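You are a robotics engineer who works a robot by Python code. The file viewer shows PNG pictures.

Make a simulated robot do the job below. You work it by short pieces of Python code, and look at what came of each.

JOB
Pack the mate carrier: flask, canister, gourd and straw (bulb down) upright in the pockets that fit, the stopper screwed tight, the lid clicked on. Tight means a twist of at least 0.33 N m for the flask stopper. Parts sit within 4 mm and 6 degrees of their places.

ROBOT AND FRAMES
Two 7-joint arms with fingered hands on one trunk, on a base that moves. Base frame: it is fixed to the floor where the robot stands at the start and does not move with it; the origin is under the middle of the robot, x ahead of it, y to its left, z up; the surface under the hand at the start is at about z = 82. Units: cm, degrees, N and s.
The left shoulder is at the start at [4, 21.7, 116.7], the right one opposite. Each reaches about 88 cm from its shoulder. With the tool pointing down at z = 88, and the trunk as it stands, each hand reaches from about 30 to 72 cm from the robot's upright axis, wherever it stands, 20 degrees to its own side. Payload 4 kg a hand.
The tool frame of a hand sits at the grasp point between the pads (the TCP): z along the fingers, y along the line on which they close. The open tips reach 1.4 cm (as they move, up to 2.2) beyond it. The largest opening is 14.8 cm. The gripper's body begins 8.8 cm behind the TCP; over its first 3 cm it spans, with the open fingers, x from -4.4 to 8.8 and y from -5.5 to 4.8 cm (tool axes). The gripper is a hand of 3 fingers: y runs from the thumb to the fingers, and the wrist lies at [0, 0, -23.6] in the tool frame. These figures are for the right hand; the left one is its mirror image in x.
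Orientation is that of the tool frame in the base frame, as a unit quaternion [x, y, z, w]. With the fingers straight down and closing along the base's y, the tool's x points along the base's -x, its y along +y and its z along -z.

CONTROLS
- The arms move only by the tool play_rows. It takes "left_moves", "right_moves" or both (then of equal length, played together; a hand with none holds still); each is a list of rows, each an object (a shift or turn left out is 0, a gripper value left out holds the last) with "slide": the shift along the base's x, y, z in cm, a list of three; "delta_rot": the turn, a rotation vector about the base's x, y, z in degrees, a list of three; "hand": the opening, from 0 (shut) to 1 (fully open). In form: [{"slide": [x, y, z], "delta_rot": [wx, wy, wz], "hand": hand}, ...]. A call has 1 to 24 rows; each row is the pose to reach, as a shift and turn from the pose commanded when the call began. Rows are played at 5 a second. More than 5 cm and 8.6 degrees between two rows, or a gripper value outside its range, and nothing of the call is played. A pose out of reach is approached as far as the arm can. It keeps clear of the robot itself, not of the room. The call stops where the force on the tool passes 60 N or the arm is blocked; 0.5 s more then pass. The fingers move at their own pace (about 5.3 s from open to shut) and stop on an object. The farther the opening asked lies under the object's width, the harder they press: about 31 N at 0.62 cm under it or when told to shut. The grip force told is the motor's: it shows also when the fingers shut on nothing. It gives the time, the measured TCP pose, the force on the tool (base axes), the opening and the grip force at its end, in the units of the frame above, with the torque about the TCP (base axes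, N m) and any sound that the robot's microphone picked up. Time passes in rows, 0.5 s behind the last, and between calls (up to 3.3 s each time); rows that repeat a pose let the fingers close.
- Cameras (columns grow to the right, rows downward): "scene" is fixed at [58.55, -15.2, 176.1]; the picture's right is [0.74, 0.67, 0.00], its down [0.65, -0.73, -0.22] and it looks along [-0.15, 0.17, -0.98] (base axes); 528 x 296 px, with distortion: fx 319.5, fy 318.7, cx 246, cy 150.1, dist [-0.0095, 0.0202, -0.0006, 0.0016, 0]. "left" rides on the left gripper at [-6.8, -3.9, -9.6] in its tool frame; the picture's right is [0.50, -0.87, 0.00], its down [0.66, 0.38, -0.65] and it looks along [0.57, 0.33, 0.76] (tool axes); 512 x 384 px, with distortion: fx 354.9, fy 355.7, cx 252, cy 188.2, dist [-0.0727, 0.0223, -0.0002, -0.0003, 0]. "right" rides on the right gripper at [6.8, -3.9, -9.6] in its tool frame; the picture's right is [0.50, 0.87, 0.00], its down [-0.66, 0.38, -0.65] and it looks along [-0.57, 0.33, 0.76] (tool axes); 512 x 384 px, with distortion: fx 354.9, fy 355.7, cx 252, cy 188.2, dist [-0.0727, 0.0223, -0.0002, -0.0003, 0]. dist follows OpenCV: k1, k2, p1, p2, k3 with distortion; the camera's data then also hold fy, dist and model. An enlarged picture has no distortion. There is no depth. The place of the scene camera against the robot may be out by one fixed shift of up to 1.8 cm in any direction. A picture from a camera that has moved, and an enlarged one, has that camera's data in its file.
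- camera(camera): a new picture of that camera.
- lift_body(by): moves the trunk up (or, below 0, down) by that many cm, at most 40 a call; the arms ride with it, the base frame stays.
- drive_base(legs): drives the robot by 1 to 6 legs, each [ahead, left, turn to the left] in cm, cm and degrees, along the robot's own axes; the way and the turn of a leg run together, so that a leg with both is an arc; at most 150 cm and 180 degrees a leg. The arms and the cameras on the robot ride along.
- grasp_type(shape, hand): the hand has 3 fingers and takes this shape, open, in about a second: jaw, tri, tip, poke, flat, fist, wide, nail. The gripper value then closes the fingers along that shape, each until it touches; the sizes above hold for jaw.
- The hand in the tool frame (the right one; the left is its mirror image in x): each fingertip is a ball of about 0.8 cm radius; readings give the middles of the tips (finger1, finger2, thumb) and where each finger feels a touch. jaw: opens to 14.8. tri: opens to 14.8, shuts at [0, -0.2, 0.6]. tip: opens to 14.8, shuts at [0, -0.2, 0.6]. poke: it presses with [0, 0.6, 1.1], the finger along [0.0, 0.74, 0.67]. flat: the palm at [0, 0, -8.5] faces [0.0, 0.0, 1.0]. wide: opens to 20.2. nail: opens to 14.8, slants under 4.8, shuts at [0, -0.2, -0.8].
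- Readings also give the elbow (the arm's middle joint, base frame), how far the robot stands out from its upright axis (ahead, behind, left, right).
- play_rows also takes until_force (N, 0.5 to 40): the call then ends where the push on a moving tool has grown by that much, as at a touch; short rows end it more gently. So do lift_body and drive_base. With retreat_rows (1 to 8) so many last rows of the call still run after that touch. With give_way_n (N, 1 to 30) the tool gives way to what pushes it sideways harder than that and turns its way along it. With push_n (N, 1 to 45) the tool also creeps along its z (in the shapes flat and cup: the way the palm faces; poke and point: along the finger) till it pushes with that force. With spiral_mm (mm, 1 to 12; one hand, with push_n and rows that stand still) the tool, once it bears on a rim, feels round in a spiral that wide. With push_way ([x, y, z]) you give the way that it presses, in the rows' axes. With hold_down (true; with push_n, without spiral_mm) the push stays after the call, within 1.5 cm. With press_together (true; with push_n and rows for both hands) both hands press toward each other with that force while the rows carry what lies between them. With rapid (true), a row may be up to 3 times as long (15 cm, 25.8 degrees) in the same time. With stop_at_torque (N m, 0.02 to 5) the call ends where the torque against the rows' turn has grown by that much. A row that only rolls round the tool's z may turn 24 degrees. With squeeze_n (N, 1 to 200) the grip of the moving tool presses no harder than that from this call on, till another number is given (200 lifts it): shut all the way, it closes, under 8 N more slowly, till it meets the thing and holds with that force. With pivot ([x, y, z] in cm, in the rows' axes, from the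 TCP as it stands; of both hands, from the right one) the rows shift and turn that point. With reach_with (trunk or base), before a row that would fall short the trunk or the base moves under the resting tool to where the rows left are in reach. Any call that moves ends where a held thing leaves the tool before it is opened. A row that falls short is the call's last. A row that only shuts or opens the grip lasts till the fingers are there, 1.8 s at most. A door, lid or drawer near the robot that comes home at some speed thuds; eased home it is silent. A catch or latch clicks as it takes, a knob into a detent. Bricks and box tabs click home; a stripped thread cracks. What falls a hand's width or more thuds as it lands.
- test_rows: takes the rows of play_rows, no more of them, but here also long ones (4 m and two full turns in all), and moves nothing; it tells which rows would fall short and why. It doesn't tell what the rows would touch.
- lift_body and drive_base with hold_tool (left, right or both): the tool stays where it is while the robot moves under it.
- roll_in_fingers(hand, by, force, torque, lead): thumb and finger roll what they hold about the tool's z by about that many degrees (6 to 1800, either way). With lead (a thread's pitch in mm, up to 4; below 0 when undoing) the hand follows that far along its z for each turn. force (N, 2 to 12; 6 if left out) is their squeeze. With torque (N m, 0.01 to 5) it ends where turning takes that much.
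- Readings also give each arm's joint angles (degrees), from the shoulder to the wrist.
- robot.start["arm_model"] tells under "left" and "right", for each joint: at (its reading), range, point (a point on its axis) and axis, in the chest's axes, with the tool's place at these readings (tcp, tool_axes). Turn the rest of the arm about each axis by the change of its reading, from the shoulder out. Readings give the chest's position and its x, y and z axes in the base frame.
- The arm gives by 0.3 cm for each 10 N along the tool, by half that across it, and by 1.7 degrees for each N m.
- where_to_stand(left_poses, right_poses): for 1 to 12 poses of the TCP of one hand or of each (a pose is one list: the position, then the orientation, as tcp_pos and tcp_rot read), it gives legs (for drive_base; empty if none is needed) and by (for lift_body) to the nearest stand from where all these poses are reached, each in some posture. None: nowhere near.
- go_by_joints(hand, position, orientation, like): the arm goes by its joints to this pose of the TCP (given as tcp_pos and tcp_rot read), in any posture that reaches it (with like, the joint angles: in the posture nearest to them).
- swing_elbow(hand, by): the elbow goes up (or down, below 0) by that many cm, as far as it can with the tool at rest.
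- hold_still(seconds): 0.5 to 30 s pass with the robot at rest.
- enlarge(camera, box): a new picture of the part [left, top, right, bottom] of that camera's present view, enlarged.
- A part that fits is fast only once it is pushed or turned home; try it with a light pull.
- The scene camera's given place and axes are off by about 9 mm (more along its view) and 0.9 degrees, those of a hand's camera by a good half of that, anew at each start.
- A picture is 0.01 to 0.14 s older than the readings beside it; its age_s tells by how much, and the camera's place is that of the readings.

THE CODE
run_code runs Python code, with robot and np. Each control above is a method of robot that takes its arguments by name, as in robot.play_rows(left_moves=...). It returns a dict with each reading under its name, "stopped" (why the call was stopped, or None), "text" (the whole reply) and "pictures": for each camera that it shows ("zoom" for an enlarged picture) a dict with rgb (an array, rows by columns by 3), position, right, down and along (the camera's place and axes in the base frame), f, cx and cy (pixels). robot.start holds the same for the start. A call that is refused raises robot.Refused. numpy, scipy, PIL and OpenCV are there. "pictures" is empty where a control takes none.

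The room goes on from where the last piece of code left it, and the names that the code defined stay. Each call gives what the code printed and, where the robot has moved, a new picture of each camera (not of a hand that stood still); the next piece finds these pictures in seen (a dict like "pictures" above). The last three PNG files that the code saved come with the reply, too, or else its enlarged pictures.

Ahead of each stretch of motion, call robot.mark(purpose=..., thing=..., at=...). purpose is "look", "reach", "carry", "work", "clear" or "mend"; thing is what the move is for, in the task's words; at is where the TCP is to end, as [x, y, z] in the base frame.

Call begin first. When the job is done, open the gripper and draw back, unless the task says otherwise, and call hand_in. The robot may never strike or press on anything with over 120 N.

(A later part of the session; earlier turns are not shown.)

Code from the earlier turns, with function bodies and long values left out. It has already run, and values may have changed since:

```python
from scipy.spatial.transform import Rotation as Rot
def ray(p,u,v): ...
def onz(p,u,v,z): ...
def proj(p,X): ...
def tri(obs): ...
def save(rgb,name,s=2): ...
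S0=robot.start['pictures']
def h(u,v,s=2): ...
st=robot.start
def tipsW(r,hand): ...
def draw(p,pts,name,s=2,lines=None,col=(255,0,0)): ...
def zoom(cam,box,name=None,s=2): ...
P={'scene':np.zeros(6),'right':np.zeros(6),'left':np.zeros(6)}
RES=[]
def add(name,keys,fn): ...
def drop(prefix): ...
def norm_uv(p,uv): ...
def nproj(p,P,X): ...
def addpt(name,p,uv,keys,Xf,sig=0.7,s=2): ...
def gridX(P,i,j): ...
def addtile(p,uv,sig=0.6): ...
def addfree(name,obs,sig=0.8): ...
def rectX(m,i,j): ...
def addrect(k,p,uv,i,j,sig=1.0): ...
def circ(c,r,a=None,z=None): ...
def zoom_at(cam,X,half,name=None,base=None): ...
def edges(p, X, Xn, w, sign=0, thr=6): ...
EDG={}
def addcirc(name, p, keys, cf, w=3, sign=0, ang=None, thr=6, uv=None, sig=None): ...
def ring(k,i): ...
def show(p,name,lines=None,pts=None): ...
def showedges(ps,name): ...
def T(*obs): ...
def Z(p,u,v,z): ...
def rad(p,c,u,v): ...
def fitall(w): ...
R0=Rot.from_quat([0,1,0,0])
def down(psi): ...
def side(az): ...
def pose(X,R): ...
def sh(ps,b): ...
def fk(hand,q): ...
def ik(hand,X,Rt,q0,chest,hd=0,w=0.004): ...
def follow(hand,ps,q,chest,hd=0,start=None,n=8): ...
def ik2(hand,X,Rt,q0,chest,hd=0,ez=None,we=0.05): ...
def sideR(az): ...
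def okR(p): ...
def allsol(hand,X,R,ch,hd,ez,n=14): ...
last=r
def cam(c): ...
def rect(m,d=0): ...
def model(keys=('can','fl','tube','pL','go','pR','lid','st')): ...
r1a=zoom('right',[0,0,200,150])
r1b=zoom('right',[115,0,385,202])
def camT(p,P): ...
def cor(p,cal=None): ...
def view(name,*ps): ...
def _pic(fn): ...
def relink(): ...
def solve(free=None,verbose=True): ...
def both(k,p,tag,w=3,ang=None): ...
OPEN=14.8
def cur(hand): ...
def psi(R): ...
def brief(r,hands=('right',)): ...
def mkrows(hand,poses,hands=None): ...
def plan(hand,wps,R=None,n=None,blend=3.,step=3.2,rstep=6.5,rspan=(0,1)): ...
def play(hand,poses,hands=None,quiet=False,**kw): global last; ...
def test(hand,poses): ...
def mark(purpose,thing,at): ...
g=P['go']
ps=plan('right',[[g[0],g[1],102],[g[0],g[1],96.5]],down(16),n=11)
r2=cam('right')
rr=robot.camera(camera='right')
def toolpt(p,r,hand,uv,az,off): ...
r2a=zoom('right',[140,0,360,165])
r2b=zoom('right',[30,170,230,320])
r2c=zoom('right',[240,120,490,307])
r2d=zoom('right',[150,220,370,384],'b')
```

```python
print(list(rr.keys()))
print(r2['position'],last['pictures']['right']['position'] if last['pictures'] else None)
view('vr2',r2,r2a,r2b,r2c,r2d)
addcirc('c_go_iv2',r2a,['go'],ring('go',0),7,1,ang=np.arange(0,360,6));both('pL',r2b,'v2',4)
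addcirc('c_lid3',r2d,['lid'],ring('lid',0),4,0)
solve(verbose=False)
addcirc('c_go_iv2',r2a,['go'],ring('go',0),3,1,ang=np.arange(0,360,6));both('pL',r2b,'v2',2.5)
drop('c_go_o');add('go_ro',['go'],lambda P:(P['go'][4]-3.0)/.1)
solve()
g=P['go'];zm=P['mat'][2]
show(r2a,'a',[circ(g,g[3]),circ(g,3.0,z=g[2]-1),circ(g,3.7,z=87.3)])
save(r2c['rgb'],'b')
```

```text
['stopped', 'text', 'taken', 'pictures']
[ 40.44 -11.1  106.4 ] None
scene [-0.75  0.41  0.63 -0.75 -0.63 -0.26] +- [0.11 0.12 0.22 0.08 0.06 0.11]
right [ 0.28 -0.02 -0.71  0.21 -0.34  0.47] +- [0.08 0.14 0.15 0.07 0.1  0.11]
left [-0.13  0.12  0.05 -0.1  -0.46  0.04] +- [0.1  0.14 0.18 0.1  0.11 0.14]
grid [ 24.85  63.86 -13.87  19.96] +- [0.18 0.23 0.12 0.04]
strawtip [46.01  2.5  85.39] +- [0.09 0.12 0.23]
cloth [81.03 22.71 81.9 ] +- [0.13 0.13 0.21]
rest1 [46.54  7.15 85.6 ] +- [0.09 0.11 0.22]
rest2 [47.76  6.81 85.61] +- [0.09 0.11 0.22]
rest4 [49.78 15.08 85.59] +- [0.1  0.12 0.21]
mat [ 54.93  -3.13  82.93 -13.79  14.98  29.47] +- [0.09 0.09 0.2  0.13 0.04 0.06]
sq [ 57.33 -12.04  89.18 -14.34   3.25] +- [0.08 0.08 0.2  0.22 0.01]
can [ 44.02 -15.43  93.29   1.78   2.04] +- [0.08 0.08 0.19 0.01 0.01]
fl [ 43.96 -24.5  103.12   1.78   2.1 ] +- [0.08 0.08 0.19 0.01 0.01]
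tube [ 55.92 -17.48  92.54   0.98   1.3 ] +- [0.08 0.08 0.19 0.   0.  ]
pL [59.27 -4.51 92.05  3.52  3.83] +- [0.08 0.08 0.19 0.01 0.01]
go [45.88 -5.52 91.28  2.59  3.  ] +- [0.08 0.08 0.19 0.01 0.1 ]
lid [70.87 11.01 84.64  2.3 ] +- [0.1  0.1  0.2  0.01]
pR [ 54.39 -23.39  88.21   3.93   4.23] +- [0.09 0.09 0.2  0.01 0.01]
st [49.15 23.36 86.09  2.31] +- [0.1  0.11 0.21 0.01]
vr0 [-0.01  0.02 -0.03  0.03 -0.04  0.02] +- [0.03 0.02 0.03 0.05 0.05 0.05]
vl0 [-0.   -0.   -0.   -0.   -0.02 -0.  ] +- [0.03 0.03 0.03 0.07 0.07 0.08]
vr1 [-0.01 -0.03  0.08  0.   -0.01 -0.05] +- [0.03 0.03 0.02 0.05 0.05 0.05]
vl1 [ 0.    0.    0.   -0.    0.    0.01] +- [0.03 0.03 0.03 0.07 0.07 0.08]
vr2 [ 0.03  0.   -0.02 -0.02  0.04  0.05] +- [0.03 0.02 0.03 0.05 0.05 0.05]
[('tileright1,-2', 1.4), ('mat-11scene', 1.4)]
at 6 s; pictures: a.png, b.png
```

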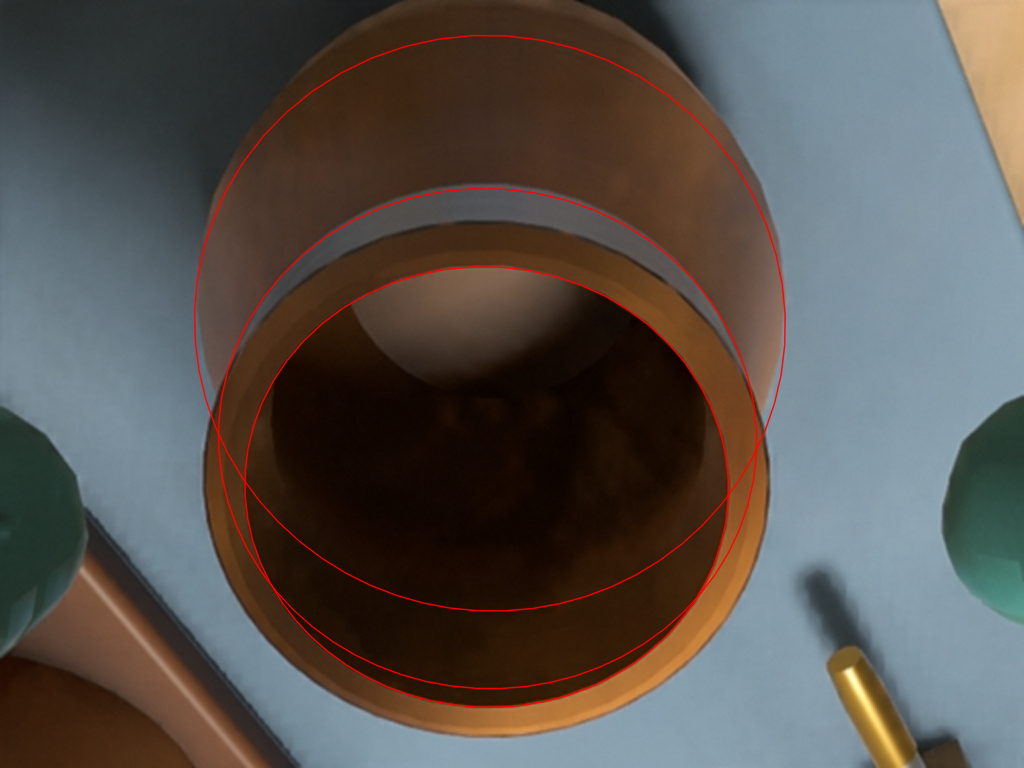

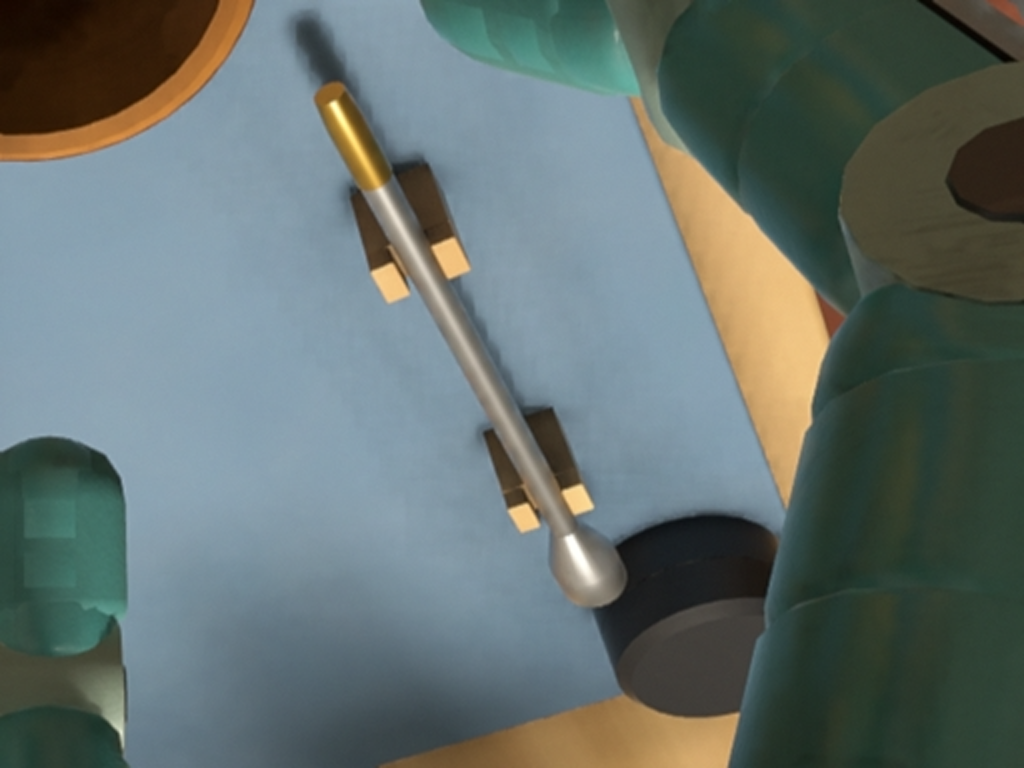

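```python
tg=np.array([g[0],g[1],91.3])
mark('reach','gourd',tg)
play('right',plan('right',[tg],down(12),n=5),7.4)
print(cur('right')[0]-tg)
```

```text
t 7.8 stopped: None
right pos [45.86, -5.45, 91.01] psi 12.1 z [-0.004, -0.0, -1.0] F [0.0, -0.4, 0.8] T [-0.03, 0.0, 0.02] open 7.38 grip 0.0
   tips [[3.83, 2.26, 0.54], [-3.94, 2.17, 0.6], [0.04, -4.55, 0.64]] q [-57.9, 142.2, 42.6, 130.7, -103.5, 64.1, 133.7] elbow [35.84, -26.36, 130.66]
   right joints allow a turn about the tool's z of : [40.0, -300.0]
   chest [12.14, 20.02, 116.79]
[-0.02  0.07 -0.29]
at 8 s; pictures: scene, right
```

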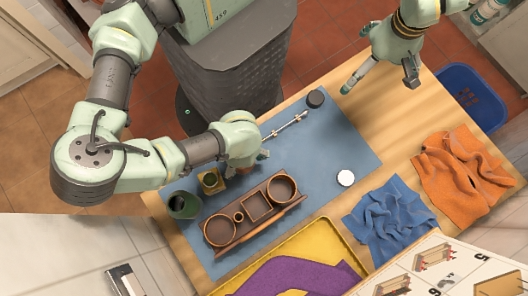

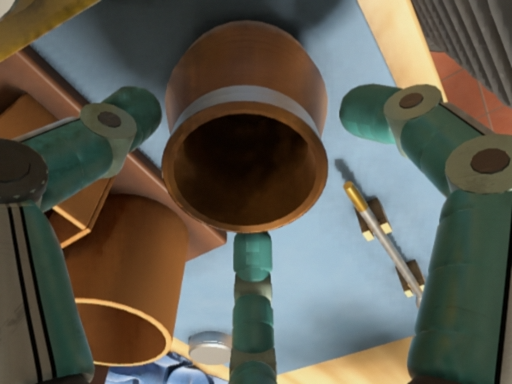

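```python
CMD={'right':np.array([47.62,-7.17,108.6])+(np.array([45.8,-5.6,96.5])-[47.62,-7.17,108.6])+(tg-[45.62,-5.61,96.82]),'left':np.array(last['left_tcp_pos'])}
def play(hand,poses,hands=None,quiet=False,**kw):
    global last
    rows=mkrows(hand,poses,hands)
    last=robot.play_rows(**{hand+'_moves':rows},**kw)
    CMD[hand]=CMD[hand]+rows[-1]['slide'] if not last['stopped'] else cur(hand)[0]
    if not quiet:
        brief(last,(hand,));print('   meas-target',cur(hand)[0]-poses[-1][0],'meas-cmd',cur(hand)[0]-CMD[hand])
    return last
def grip(hand,o,n=1,**kw): return play(hand,[cur(hand)]*n,o,**kw)
r3=zoom('right',[90,10,400,242]);view('vr3',r3)
addcirc('c_go_iv3',r3,['go'],ring('go',0),5,1,ang=np.arange(0,360,6));solve(verbose=False);print(P['go'],P['right'],P['vr3'])
mark('reach','gourd',cur('right')[0])
grip('right',0,1,squeeze_n=15)
r4=zoom('right',[90,10,400,242]);show(r4,'a',model(),tipsW(last,'right'))
```

```text
[45.84 -5.52 91.22  2.59  3.  ] [ 0.28 -0.09 -0.74  0.18 -0.35  0.48] [-0.02 -0.03 -0.04  0.01 -0.04 -0.  ]
t 9.4 stopped: None
right pos [45.9, -5.44, 90.96] psi 12.1 z [-0.004, -0.0, -1.0] F [0.3, -0.4, -0.8] T [-0.06, 0.03, -0.02] open 5.41 grip 14.8
   tips [[2.87, 1.64, 0.5], [-2.91, 1.76, 0.55], [0.03, -3.49, 0.54]] q [-57.9, 142.2, 42.6, 130.7, -103.6, 64.0, 133.8] elbow [35.86, -26.42, 130.86]
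   left_mean force : [0.02, 0.17, -0.1]
   right_mean force : [0.16, -0.14, -0.01]
   right_touch : [[2.53, 1.42, 0.5], [-2.51, 1.29, 0.53], [-0.05, -2.97, 0.47]]
   right joints allow a turn about the tool's z of : [40.0, -300.0]
   chest [12.15, 20.01, 116.79]
   meas-target [ 0.04  0.01 -0.05] meas-cmd [-0.16  0.07 -0.02]
at 9 s; pictures: scene, right, a.png
```

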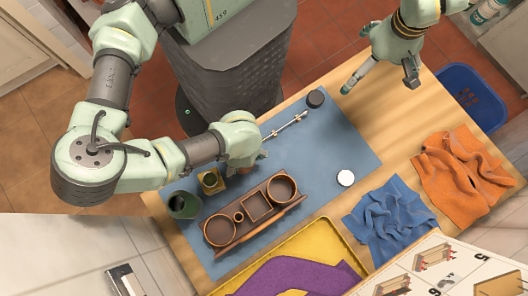

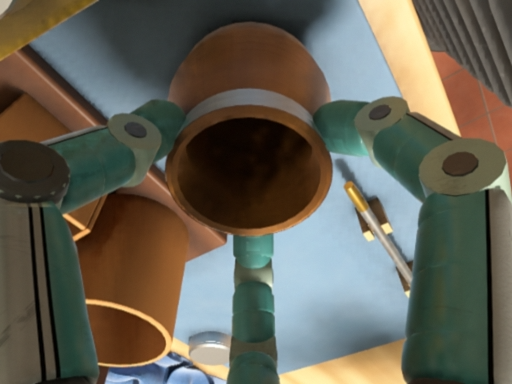

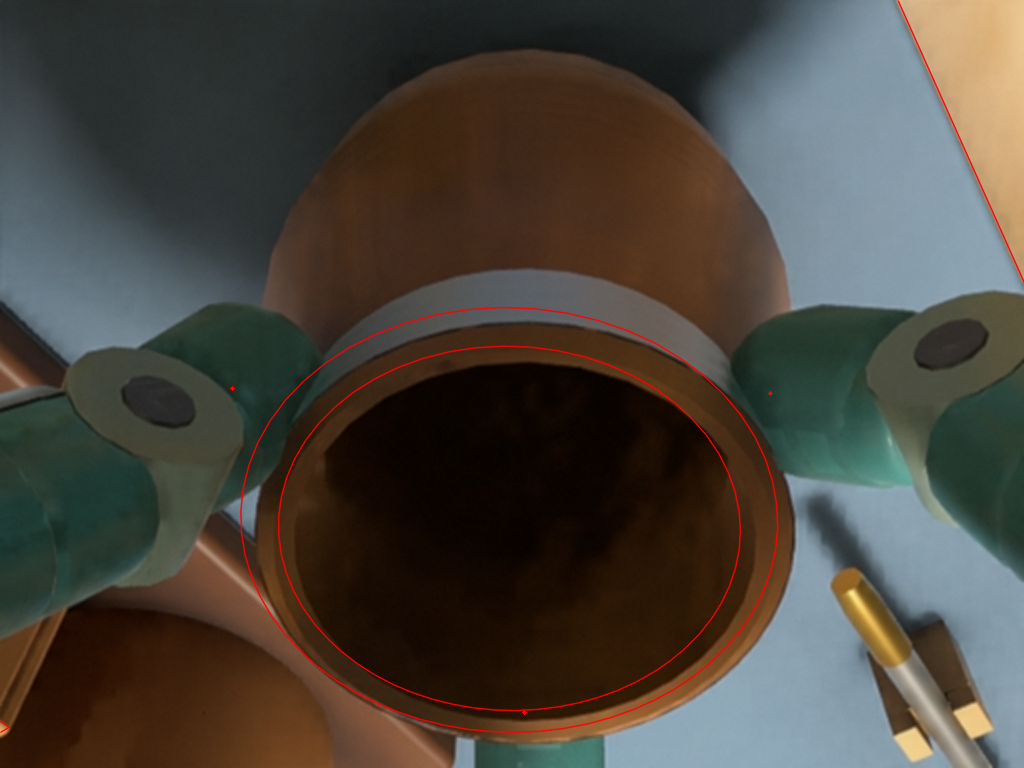

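```python
pr=P['pR'];p0=cur('right')[0]
mark('carry','gourd',[pr[0],pr[1],91.8])
play('right',plan('right',[[p0[0],p0[1],104],[pr[0],pr[1],104],[pr[0],pr[1],97.3]],down(12),blend=4,step=2.6))
r5=cam('right');show(r5,'a',model(('tube','pR','pL','fl')))
r5a=zoom('right',[90,0,400,242])
s5=zoom_at('scene',[54.4,-23.4,90],12);show(s5,'b',model(('tube','pR','pL','fl')))
```

```text
t 13.6 stopped: None
right pos [54.45, -23.6, 97.36] psi 11.9 z [0.003, -0.006, -1.0] F [0.4, 0.5, -1.2] T [-0.04, -0.01, -0.01] open 5.44 grip 15.0
   tips [[2.87, 1.62, 0.52], [-2.92, 1.61, 0.44], [0.03, -3.49, 0.54]] q [-49.8, 129.8, 36.1, 99.1, -90.2, 79.2, 80.0] elbow [28.78, -31.71, 130.79]
   right_touch : [[2.48, 1.27, 0.47], [-2.54, 1.28, 0.5], [-0.01, -2.95, 0.5]]
   right joints allow a turn about the tool's z of : [90.0, -250.0]
   chest [12.06, 20.01, 116.73]
   meas-target [ 0.08 -0.2   0.06] meas-cmd [-0.08 -0.12  0.04]
at 14 s; pictures: scene, right, a.png, b.png
```

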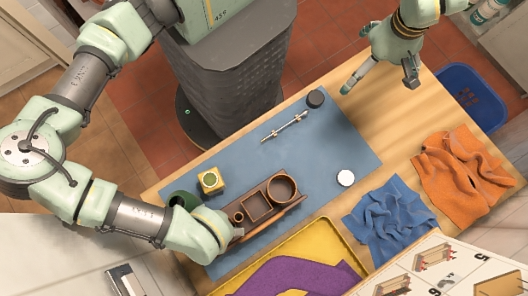

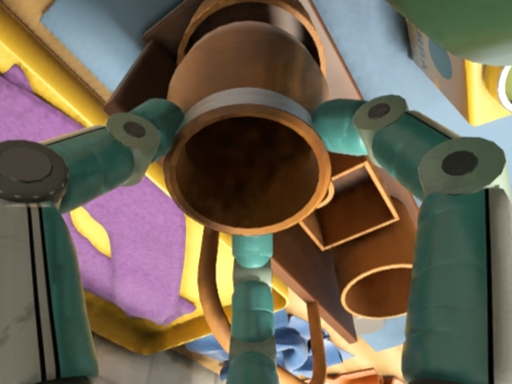

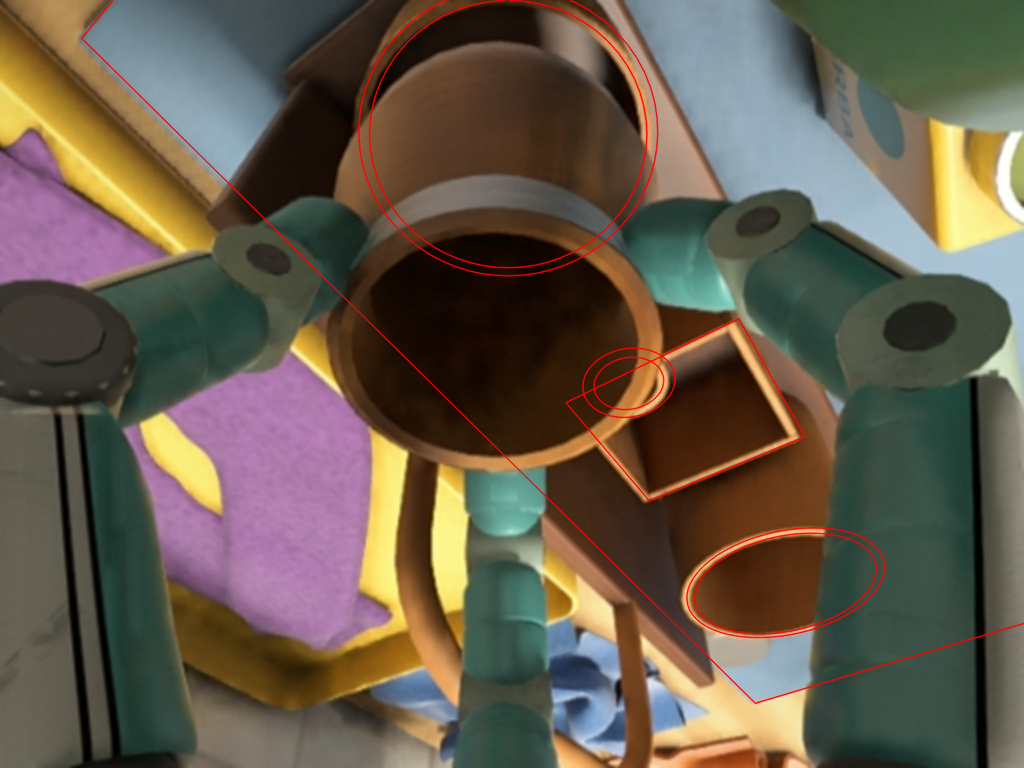

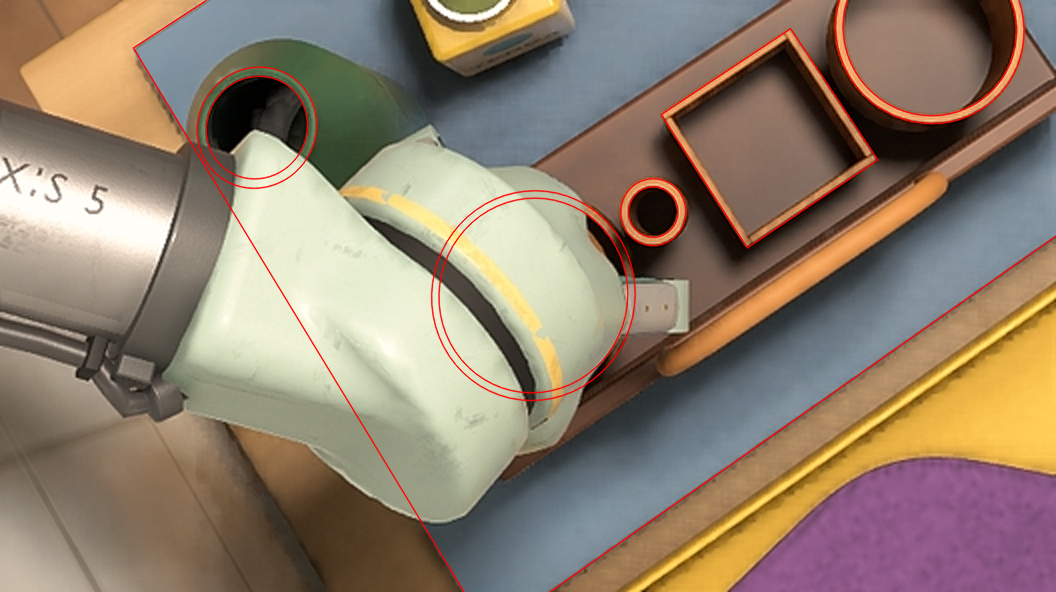

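```python
VP=np.array([.08]*3+[.2]*3)
def view(name,*ps):
    if name not in P: P[name]=np.zeros(6)
    RES[:]=[r for r in RES if r[0]!='prior_'+name]
    add('prior_'+name,[name],lambda P:P[name]/VP)
    for p in ps: p['view']=name
for k in list(P):
    if k[0]=='v': view(k)
r5b=zoom('right',[270,140,430,330],'b')
view('vr5',r5,r5a,r5b)
def addline(name,p,keys,Xf,w=3,sign=0,thr=6,s0=.1,s1=.9,n=14):
    # Xf(P)->(A,B,outward)
    drop(name);A,B,o=Xf(P);X=A+np.linspace(s0,s1,n)[:,None]*(B-A)
    uv=edges(p,X,X+.1*o,w,sign,thr)
    if len(uv)<3: print('few',name);return
    nn=norm_uv(p,uv);EDG[name]=(p,uv,None);sg=np.hypot(0.4/p['f'],0.0002)*np.sqrt(max(len(uv)/3,1))
    def fn(P):
        A,B,_=Xf(P);q=nproj(p,P,np.array([A,B]));t=q[1]-q[0];t/=np.linalg.norm(t);e=nn-q[0];return (e[:,0]*t[1]-e[:,1]*t[0])/sg
    add(name,[p['cam']]+keys,fn)
def rside(k,i,d=0):
    def f(P):
        c=rect(P[k],d);m=(c[i]+c[i+1])/2-P[k][:3];return c[i],c[i+1],m/np.linalg.norm(m)
    return f
def addsq(p,tag,sides=(0,1,2,3),w=3,**kw):  # 0 front(-x),1 +y,2 back,3 -y
    for i in sides:
        addline('l_sq%s_%do'%(tag,i),p,['sq'],rside('sq',i),w,-1,**kw);addline('l_sq%s_%di'%(tag,i),p,['sq'],rside('sq',i,-.3),w,1,**kw)
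for w in (7,3):
    both('pR',r5a,'v5',w,ang=np.arange(140,305,4));both('pL',r5b,'v5',w,ang=np.arange(-110,70,5));addsq(r5b,'v5',(0,1),w,s0=.3)
    solve(['vr5'],False)
solve()
showedges([r5a,r5b,r3],'a')
```

```text
scene [-0.73  0.38  0.53 -0.77 -0.7  -0.35] +- [0.13 0.13 0.24 0.08 0.07 0.14]
right [ 0.27 -0.1  -0.8   0.22 -0.28  0.37] +- [0.1  0.16 0.16 0.1  0.13 0.15]
left [-0.11  0.15  0.1  -0.11 -0.32  0.01] +- [0.13 0.15 0.21 0.16 0.17 0.2 ]
grid [ 24.61  63.71 -13.78  19.96] +- [0.23 0.24 0.15 0.04]
strawtip [45.92  2.46 85.37] +- [0.11 0.13 0.24]
cloth [80.96 22.75 81.85] +- [0.15 0.16 0.23]
rest1 [46.44  7.11 85.58] +- [0.11 0.13 0.23]
rest2 [47.67  6.77 85.59] +- [0.11 0.12 0.23]
rest4 [49.68 15.05 85.57] +- [0.12 0.14 0.23]
mat [ 54.87  -3.18  82.89 -13.69  15.    29.51] +- [0.1  0.1  0.22 0.16 0.05 0.07]
sq [ 57.29 -12.08  89.18 -14.28   3.26] +- [0.1  0.1  0.22 0.21 0.01]
can [ 43.97 -15.5   93.28   1.78   2.04] +- [0.1  0.09 0.21 0.01 0.01]
fl [ 43.94 -24.58 103.13   1.78   2.1 ] +- [0.1  0.1  0.21 0.01 0.01]
tube [ 55.89 -17.53  92.52   0.98   1.3 ] +- [0.1  0.1  0.21 0.   0.01]
pL [59.22 -4.54 92.03  3.53  3.84] +- [0.1  0.1  0.21 0.01 0.01]
go [45.81 -5.58 91.26  2.59  3.  ] +- [0.09 0.09 0.21 0.01 0.1 ]
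lid [70.81 11.02 84.6   2.3 ] +- [0.12 0.12 0.21 0.01]
pR [ 54.37 -23.45  88.19   3.93   4.24] +- [0.11 0.1  0.22 0.01 0.01]
st [49.04 23.33 86.07  2.31] +- [0.12 0.13 0.23 0.01]
vr0 [-0.05  0.07 -0.03  0.06 -0.05  0.05] +- [0.05 0.05 0.05 0.1  0.1  0.1 ]
vl0 [-0.01  0.01 -0.01 -0.01 -0.06 -0.01] +- [0.07 0.07 0.07 0.15 0.15 0.17]
vr1 [-0.01 -0.03  0.11 -0.02 -0.05 -0.07] +- [0.05 0.05 0.04 0.1  0.1  0.1 ]
vl1 [-0.    0.    0.02 -0.02 -0.03  0.02] +- [0.08 0.07 0.07 0.16 0.16 0.19]
vr2 [ 0.04  0.02  0.   -0.01  0.04  0.08] +- [0.05 0.04 0.04 0.1  0.1  0.1 ]
vr3 [-0.04 -0.05 -0.06 -0.03 -0.06 -0.  ] +- [0.05 0.05 0.05 0.16 0.17 0.19]
vr5 [ 0.11 -0.01 -0.03  0.08  0.05  0.04] +- [0.06 0.05 0.05 0.12 0.13 0.11]
[('tileright1,-2', 1.4)]
at 14 s; pictures: b.png, a.png
```

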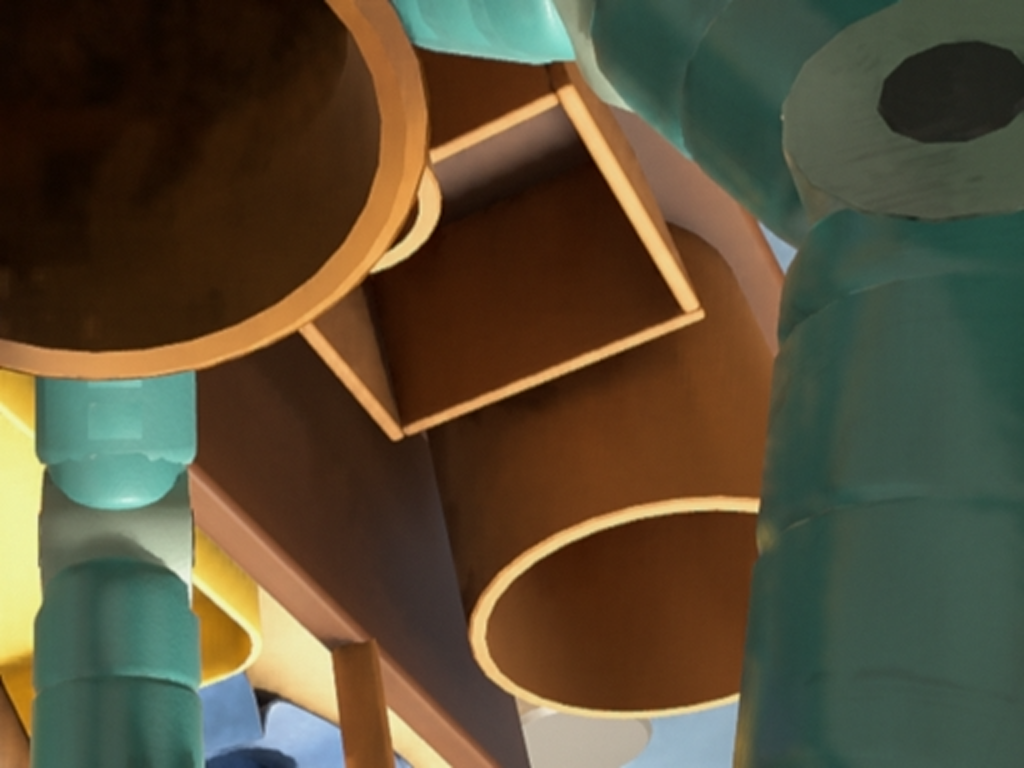

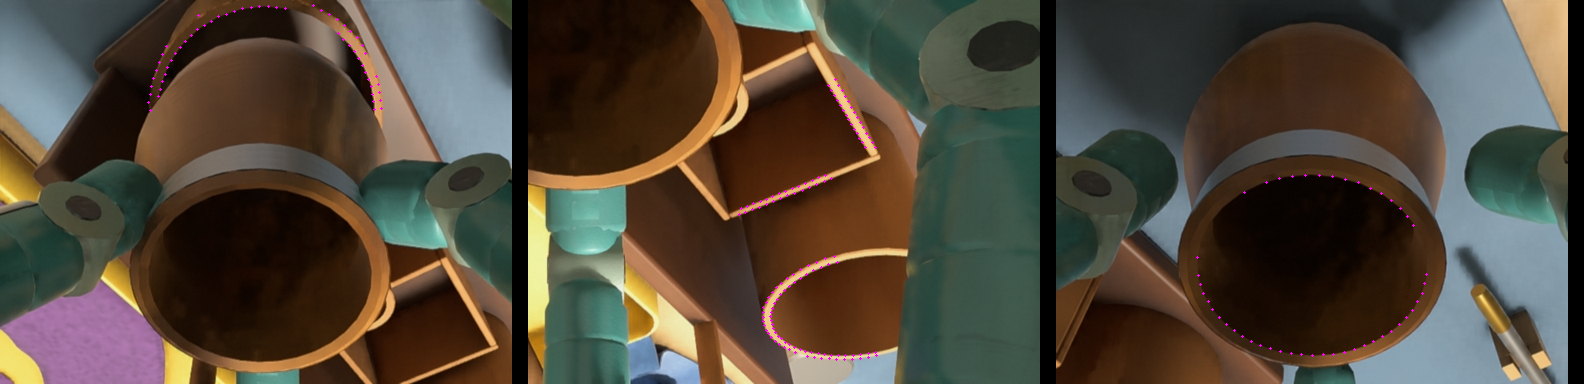

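```python
def fitheld(p,c0,r,sign=1,ang=None,ws=(8,3),thr=5):
    P['tmp']=np.array(c0,float)
    for w in ws:
        addcirc('c_tmp',p,['tmp'],lambda P:(P['tmp'],r),w,sign,ang if ang is not None else np.arange(0,360,6),thr);solve(['tmp'],False)
    c=P.pop('tmp');drop('c_tmp');return c
def truepose(p,hand):
    # TCP pose in the model frame, by the fitted view
    o,R=camT(p,P);q={k:v for k,v in p.items() if k!='view'};o0,Rn=camT(q,P);D=R@Rn.T;X,Rt=cur(hand)
    return o+D@(X-o0),Rot.from_matrix(D)*Rt
X,Rt=truepose(r5a,'right');c=fitheld(r5a,X+[0,0,.3],2.59)
print('tcp',X,Rt.apply([0,0,1])*57.3,'rim',c,'in tool',Rt.inv().apply(c-X),'pocket',P['pR'])
show(r5a,'a',[circ(c,2.59),circ(c,3.72,z=c[2]-5.2),circ(c,3.72,z=c[2]-4.2),circ(P['pR'],3.93),circ(P['pR'],4.24)])
```

```text
tcp [ 54.34 -23.54  97.36] [  0.05  -0.34 -57.3 ] rim [ 54.37 -23.54  97.63] in tool [-0.03 -0.01 -0.27] pocket [ 54.37 -23.45  88.19   3.93   4.24]
at 14 s; pictures: a.png
```

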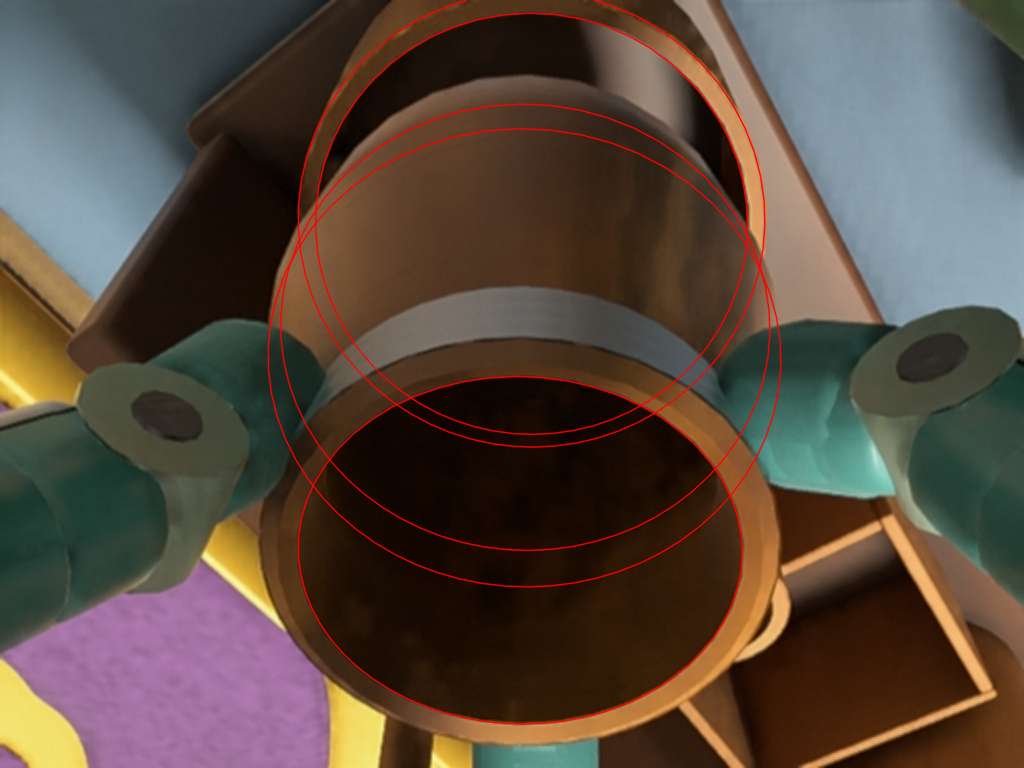

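```python
p0,Rc=cur('right')
zs=[96.6,95.6,94.6,93.6,92.8,92.3,92.0,91.8,91.6,91.45,91.3]
mark('carry','gourd',[54.37,-23.45,91.7])
play('right',[(np.array([p0[0],p0[1]+.11,z]),Rc) for z in zs],until_force=3)
r6=cam('right');show(r6,'a',model(('tube','pR','pL')))
```

```text
t 16.8 stopped: stopped in row 10 (right hand): the force on the tool changed by as much as was asked; the commanded pose now lies on the row's line, as far along as the tool got
right pos [54.43, -23.39, 92.2] psi 11.8 z [0.002, -0.004, -1.0] F [0.4, 0.6, 0.0] T [0.02, 0.01, -0.01] open 5.48 grip 14.4
   tips [[2.87, 1.62, 0.52], [-2.92, 1.61, 0.44], [0.05, -3.56, 0.53]] q [-56.2, 129.9, 35.5, 99.5, -91.6, 71.8, 84.6] elbow [30.32, -31.82, 128.26]
   right_touch : [[2.44, 1.24, 0.5], [-2.5, 1.25, 0.52], [-0.01, -3.15, 0.48]]
   right joints allow a turn about the tool's z of : [90.0, -250.0]
   the right forearm leant on something, up to 6 N : 
   stopped in row 10 (right hand) : the force on the tool changed by as much as was asked; the commanded pose now lies on the row's line, as far along as the tool got
   chest [12.09, 19.99, 116.76]
   meas-target [-0.02  0.1   0.9 ] meas-cmd [0. 0. 0.]
at 17 s; pictures: scene, right, a.png
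```

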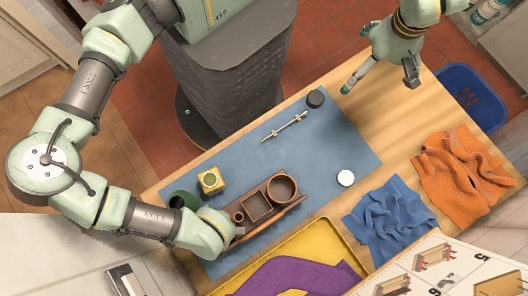

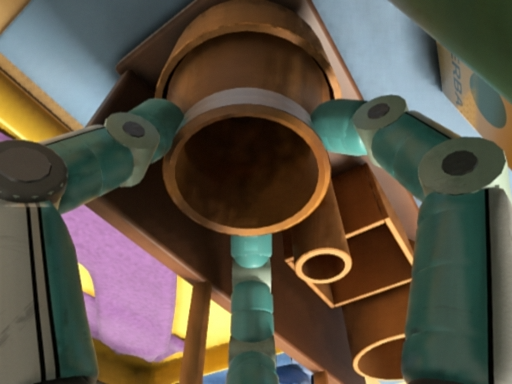

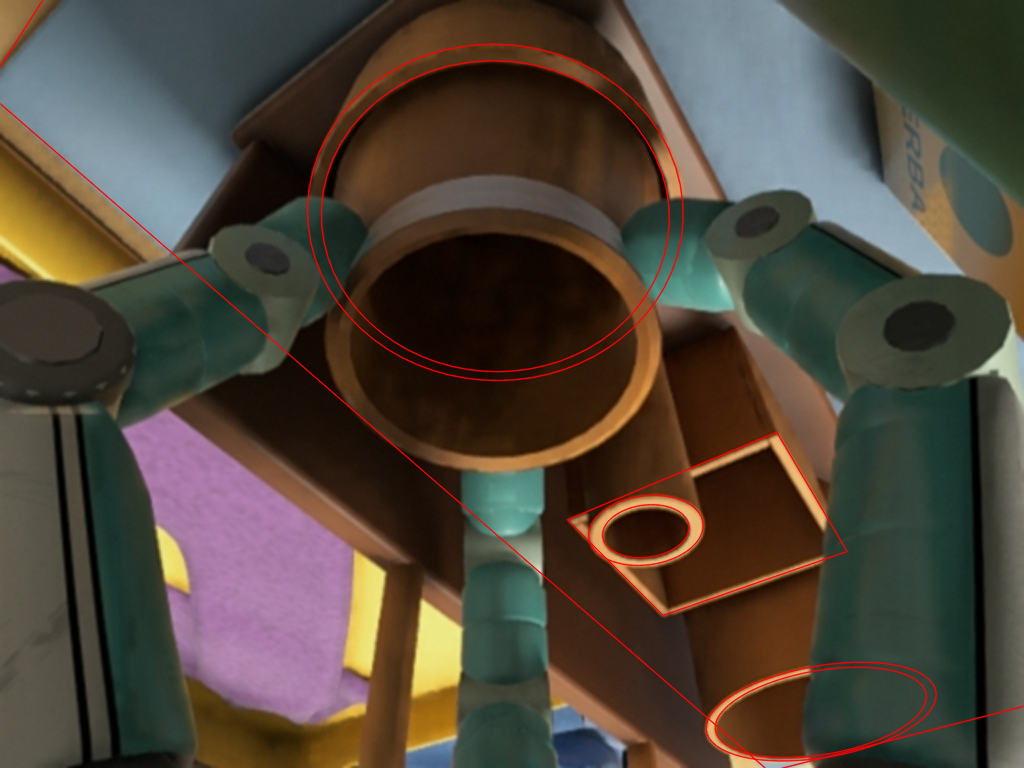

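```python
print(last['text'])
def zat(p,uv,xy):
    o,d=ray(cor(p),*h(*uv));t=((np.array(xy[:2])-o[:2])@d[:2])/(d[:2]@d[:2]);return (o+t*d)
ci=rect(P['sq'],-.3);co=rect(P['sq'])
print(zat(r1a,(695,485),ci[3]),zat(r1a,(935,612),ci[2]),zat(r1a,(808,231),co[0]),zat(r1b,(377,305),co[1]))
f=P['fl'];L=[circ(f,3.3,z=z) for z in (83,86,89,92,95,98)]
show(r6,'b',L)
s6=zoom('scene',[0,110,330,296],'a')
s6b=zoom('scene',[130,170,290,260]);show(s6b,'c',[circ(f,3.3,z=83),circ(f,3.3,z=100),circ(f,2.1)])
```

```text
t: 16.8
left_tcp_pos: [56.46, 25.36, 112.18]
left_tcp_rot: [0.072, 0.997, 0.0, -0.001]
left_ft_force: [1.0, -0.2, -0.7]
left_wrist_torque: [0.01, 0.02, 0.0]
left_opening: 14.77
left_grip_force: 0.1
left_shape: jaw
left_fingertips: [[-7.15, 3.99, 0.67], [7.07, 4.05, 0.54], [-0.05, -8.22, 0.59]]
left_joint angles: [115.7, 30.1, -89.4, 104.0, -106.3, 120.5, -55.6]
left_elbow: [50.31, 52.29, 131.28]
right_tcp_pos: [54.43, -23.39, 92.2]
right_tcp_rot: [-0.103, 0.995, -0.002, 0.001]
right_ft_force: [0.4, 0.6, 0.0]
right_wrist_torque: [0.02, 0.01, -0.01]
right_opening: 5.48
right_grip_force: 14.4
right_shape: jaw
right_fingertips: [[2.87, 1.62, 0.52], [-2.92, 1.61, 0.44], [0.05, -3.56, 0.53]]
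right_touch: [[2.44, 1.24, 0.5], [-2.5, 1.25, 0.52], [-0.01, -3.15, 0.48]]
right_joint angles: [-56.2, 129.9, 35.5, 99.5, -91.6, 71.8, 84.6]
right_elbow: [30.32, -31.82, 128.26]
right joints allow a turn about the tool's z of: [90.0, -250.0]
the right forearm leant on something, up to 6 N
trunk travel left (down, up): [-33.8, 16.7]
robot x, y, heading: [11.66, 20.58, -8.2]
stands out: [53.9, 27.6, 43.4, 56.6]
chest position: [12.09, 19.99, 116.76]
chest axes: [[0.9899, -0.1419, -0.0041], [0.1419, 0.9899, 0.0001], [0.004, -0.0007, 1.0]]
stopped in row 10 (right hand): the force on the tool changed by as much as was asked; the commanded pose now lies on the row's line, as far along as the tool got
[ 59.45 -15.62  84.48] [ 60.89 -10.09  83.96] [ 53.34 -14.41  84.46] [54.95 -8.22 84.35]
at 17 s; pictures: b.png, a.png, c.png
```

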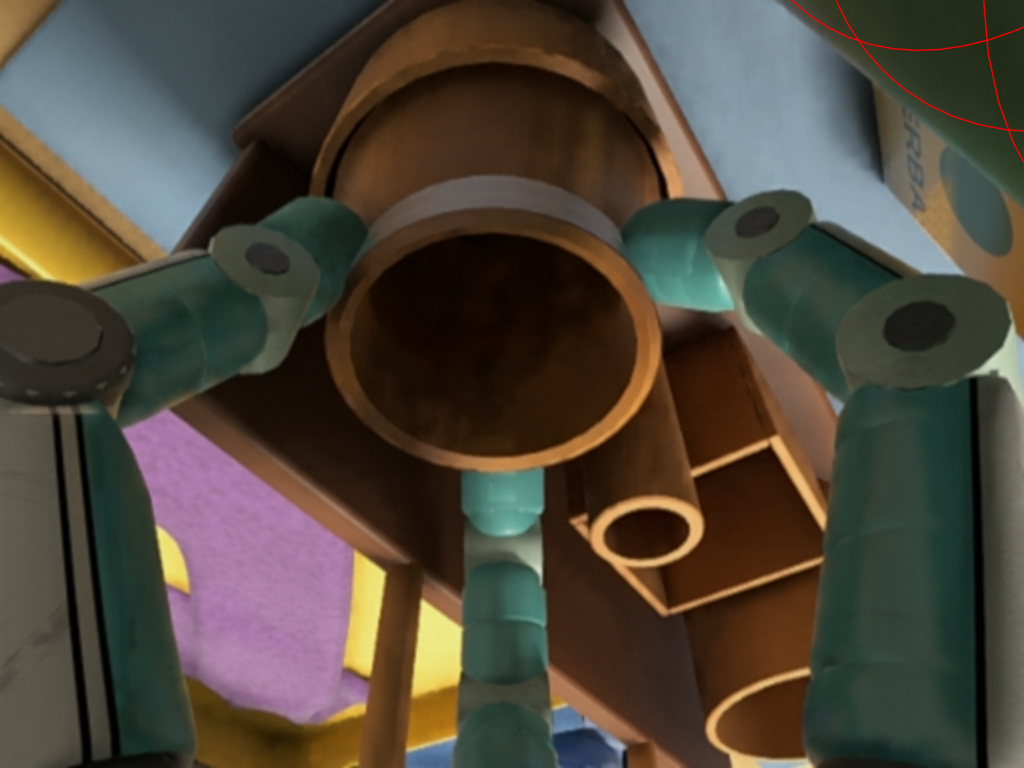

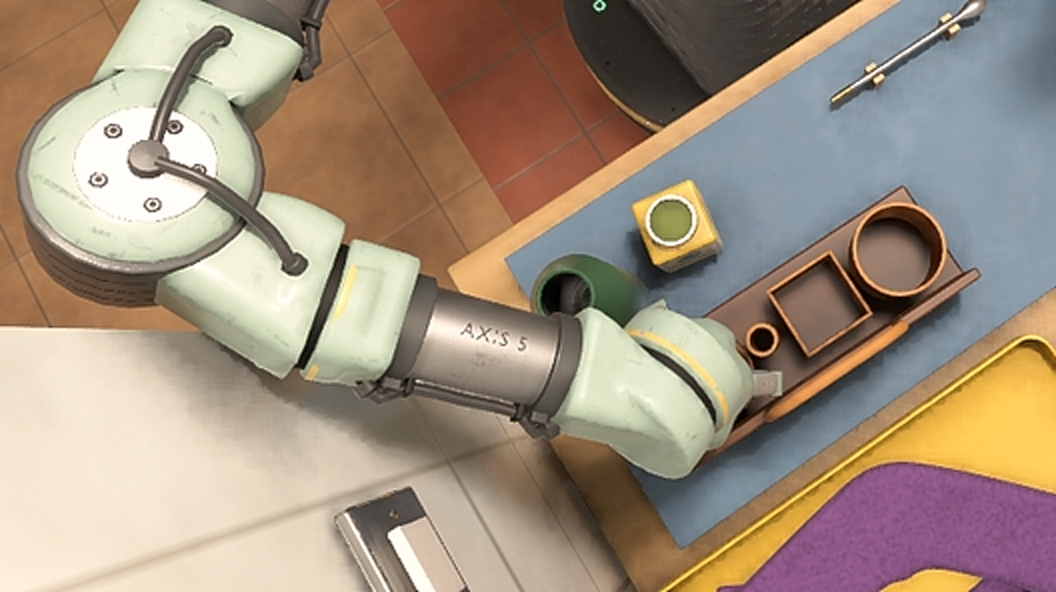

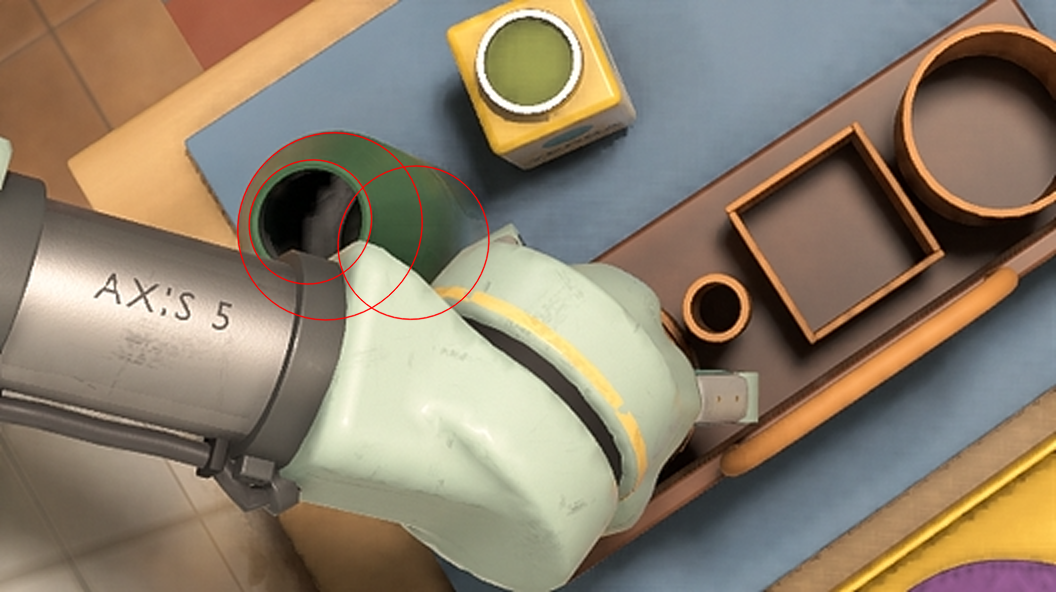

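```python
save(np.array(S0['right']['rgb'])[0:60,0:100],'a',10)
sw=zoom('scene',[90,205,220,296],'b')
print(cor(sw)['position'])
print('table side',Z(s6,450,268,82.6),Z(s6,635,590,82.6))
for z in (0,40,60,82,110,128): print(z,Z(s6,0,327,z),Z(s6,490,331,z),Z(s6,0,590,z),Z(s6,545,432,z))
```

```text
[ 58.17 -15.88 175.5 ]
table side [ 30.18 -32.26  82.6 ] [ 61.79 -40.46  82.6 ]
0 [ -44.59 -105.98    0.  ] [ 18.09 -49.59   0.  ] [ -11.18 -132.33    0.  ] [ 36.79 -54.89   0.  ]
40 [-21.16 -85.44  40.  ] [ 27.22 -41.91  40.  ] [   4.63 -105.79   40.  ] [ 41.66 -46.    40.  ]
60 [ -9.45 -75.18  60.  ] [ 31.79 -38.06  60.  ] [ 12.53 -92.52  60.  ] [ 44.1  -41.55  60.  ]
82 [  3.43 -63.88  82.  ] [ 36.82 -33.84  82.  ] [ 21.23 -77.92  82.  ] [ 46.78 -36.66  82.  ]
110 [ 19.82 -49.51 110.  ] [ 43.21 -28.46 110.  ] [ 32.29 -59.34 110.  ] [ 50.19 -30.44 110.  ]
128 [ 30.36 -40.26 128.  ] [ 47.33 -25.   128.  ] [ 39.41 -47.4  128.  ] [ 52.39 -26.44 128.  ]
at 17 s; pictures: a.png, b.png
```

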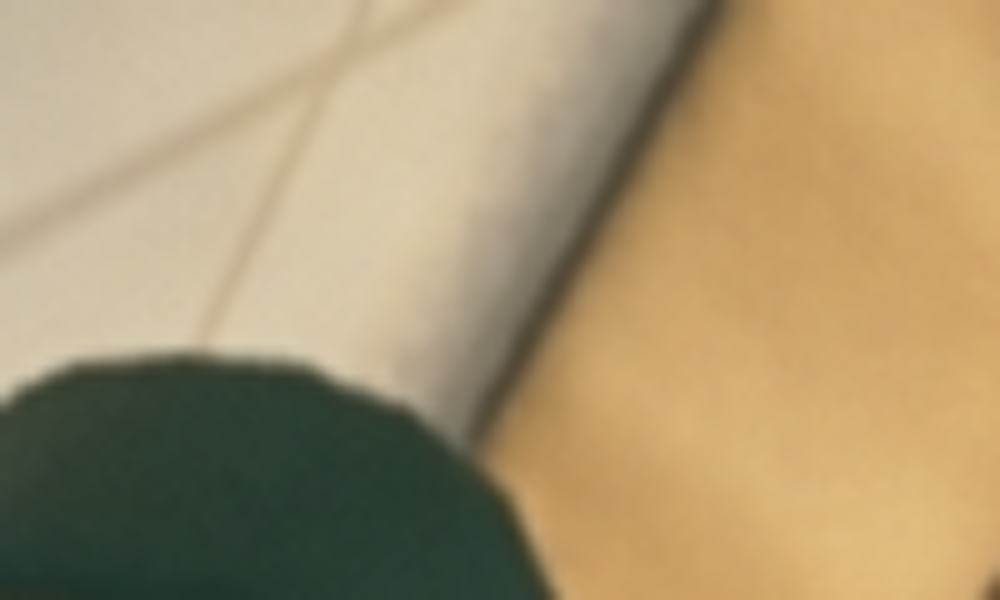

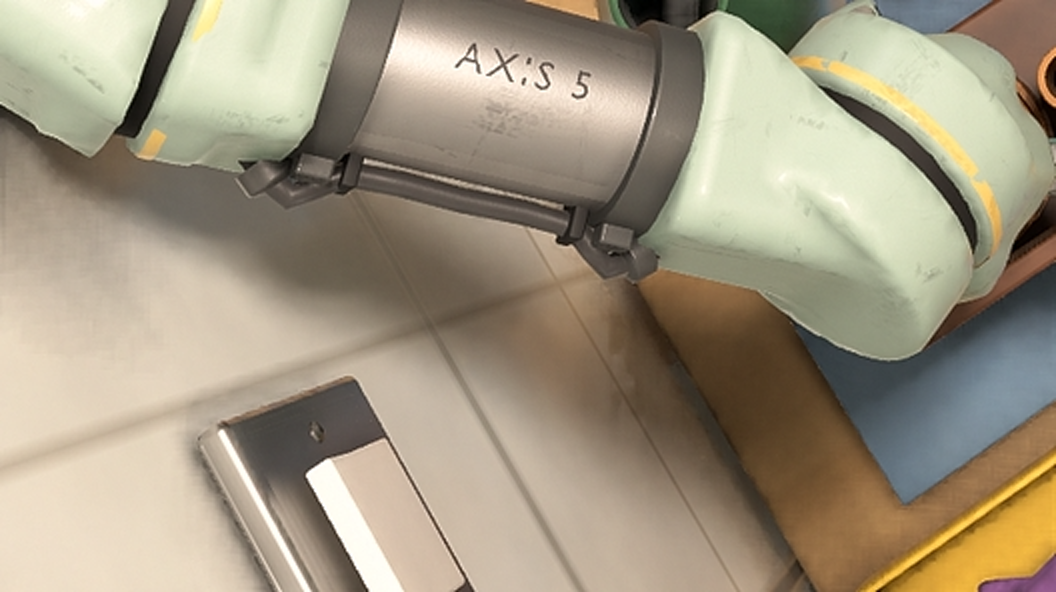

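```python
for uv in [(557,283),(430,320)]:
    X,e=tri([(cor(S0['right']),*h(347,52,10)),(cor(sw),*h(*uv))]);print(X,e)
def onplane(p,uv,n,d):
    o,dd=ray(cor(p),*h(*uv));return o+dd*(d-n@o)/(n@dd)
nw=np.array([np.sin(np.radians(13.75)),np.cos(np.radians(13.75)),0])
print('table side',nw@Z(s6,450,268,82.6),nw@Z(s6,635,590,82.6))
X,e=tri([(cor(S0['right']),*h(347,52,10)),(cor(sw),*h(557,283))]);dw=nw@X;print('wall',dw)
print('corner',onplane(s6,(0,327),nw,dw),onplane(s6,(160,329),nw,dw),'switch',onplane(sw,(355,378),nw,dw),onplane(sw,(198,440),nw,dw),'seam2',onplane(sw,(430,320),nw,dw))
Cx=np.array(last['chest axes']).T
x,R,pts=fk('right',last['right_joint angles']);print(pts@Cx.T+last['chest position'],(pts@Cx.T+last['chest position'])@nw)
```

```text
[ 46.15 -37.32  89.63] [np.float64(0.03111800015700647), np.float64(0.031118000157007112)]
[ 44.46 -38.29  93.27] [np.float64(2.291500546379114), np.float64(2.291500546379097)]
table side -24.166056446260168 -24.61540183060128
wall -25.277369929228584
corner [ 36.44 -34.94 138.37] [ 36.36 -34.92 128.88] switch [ 46.88 -37.5  112.39] [ 46.96 -37.52 122.73] seam2 [ 45.97 -37.27 104.52]
[[ 13.51   5.04 116.84]
 [ 12.52  -1.91 116.84]
 [ 17.11 -11.06 120.76]
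 [ 30.42 -31.65 128.6 ]
 [ 39.09 -30.56 125.16]
 [ 53.94 -23.27 116.06]
 [ 53.98 -23.29 110.56]] [  8.1    1.12  -6.68 -23.51 -20.4   -9.78  -9.79]
at 17 s; pictures: none, as the robot has not moved
```

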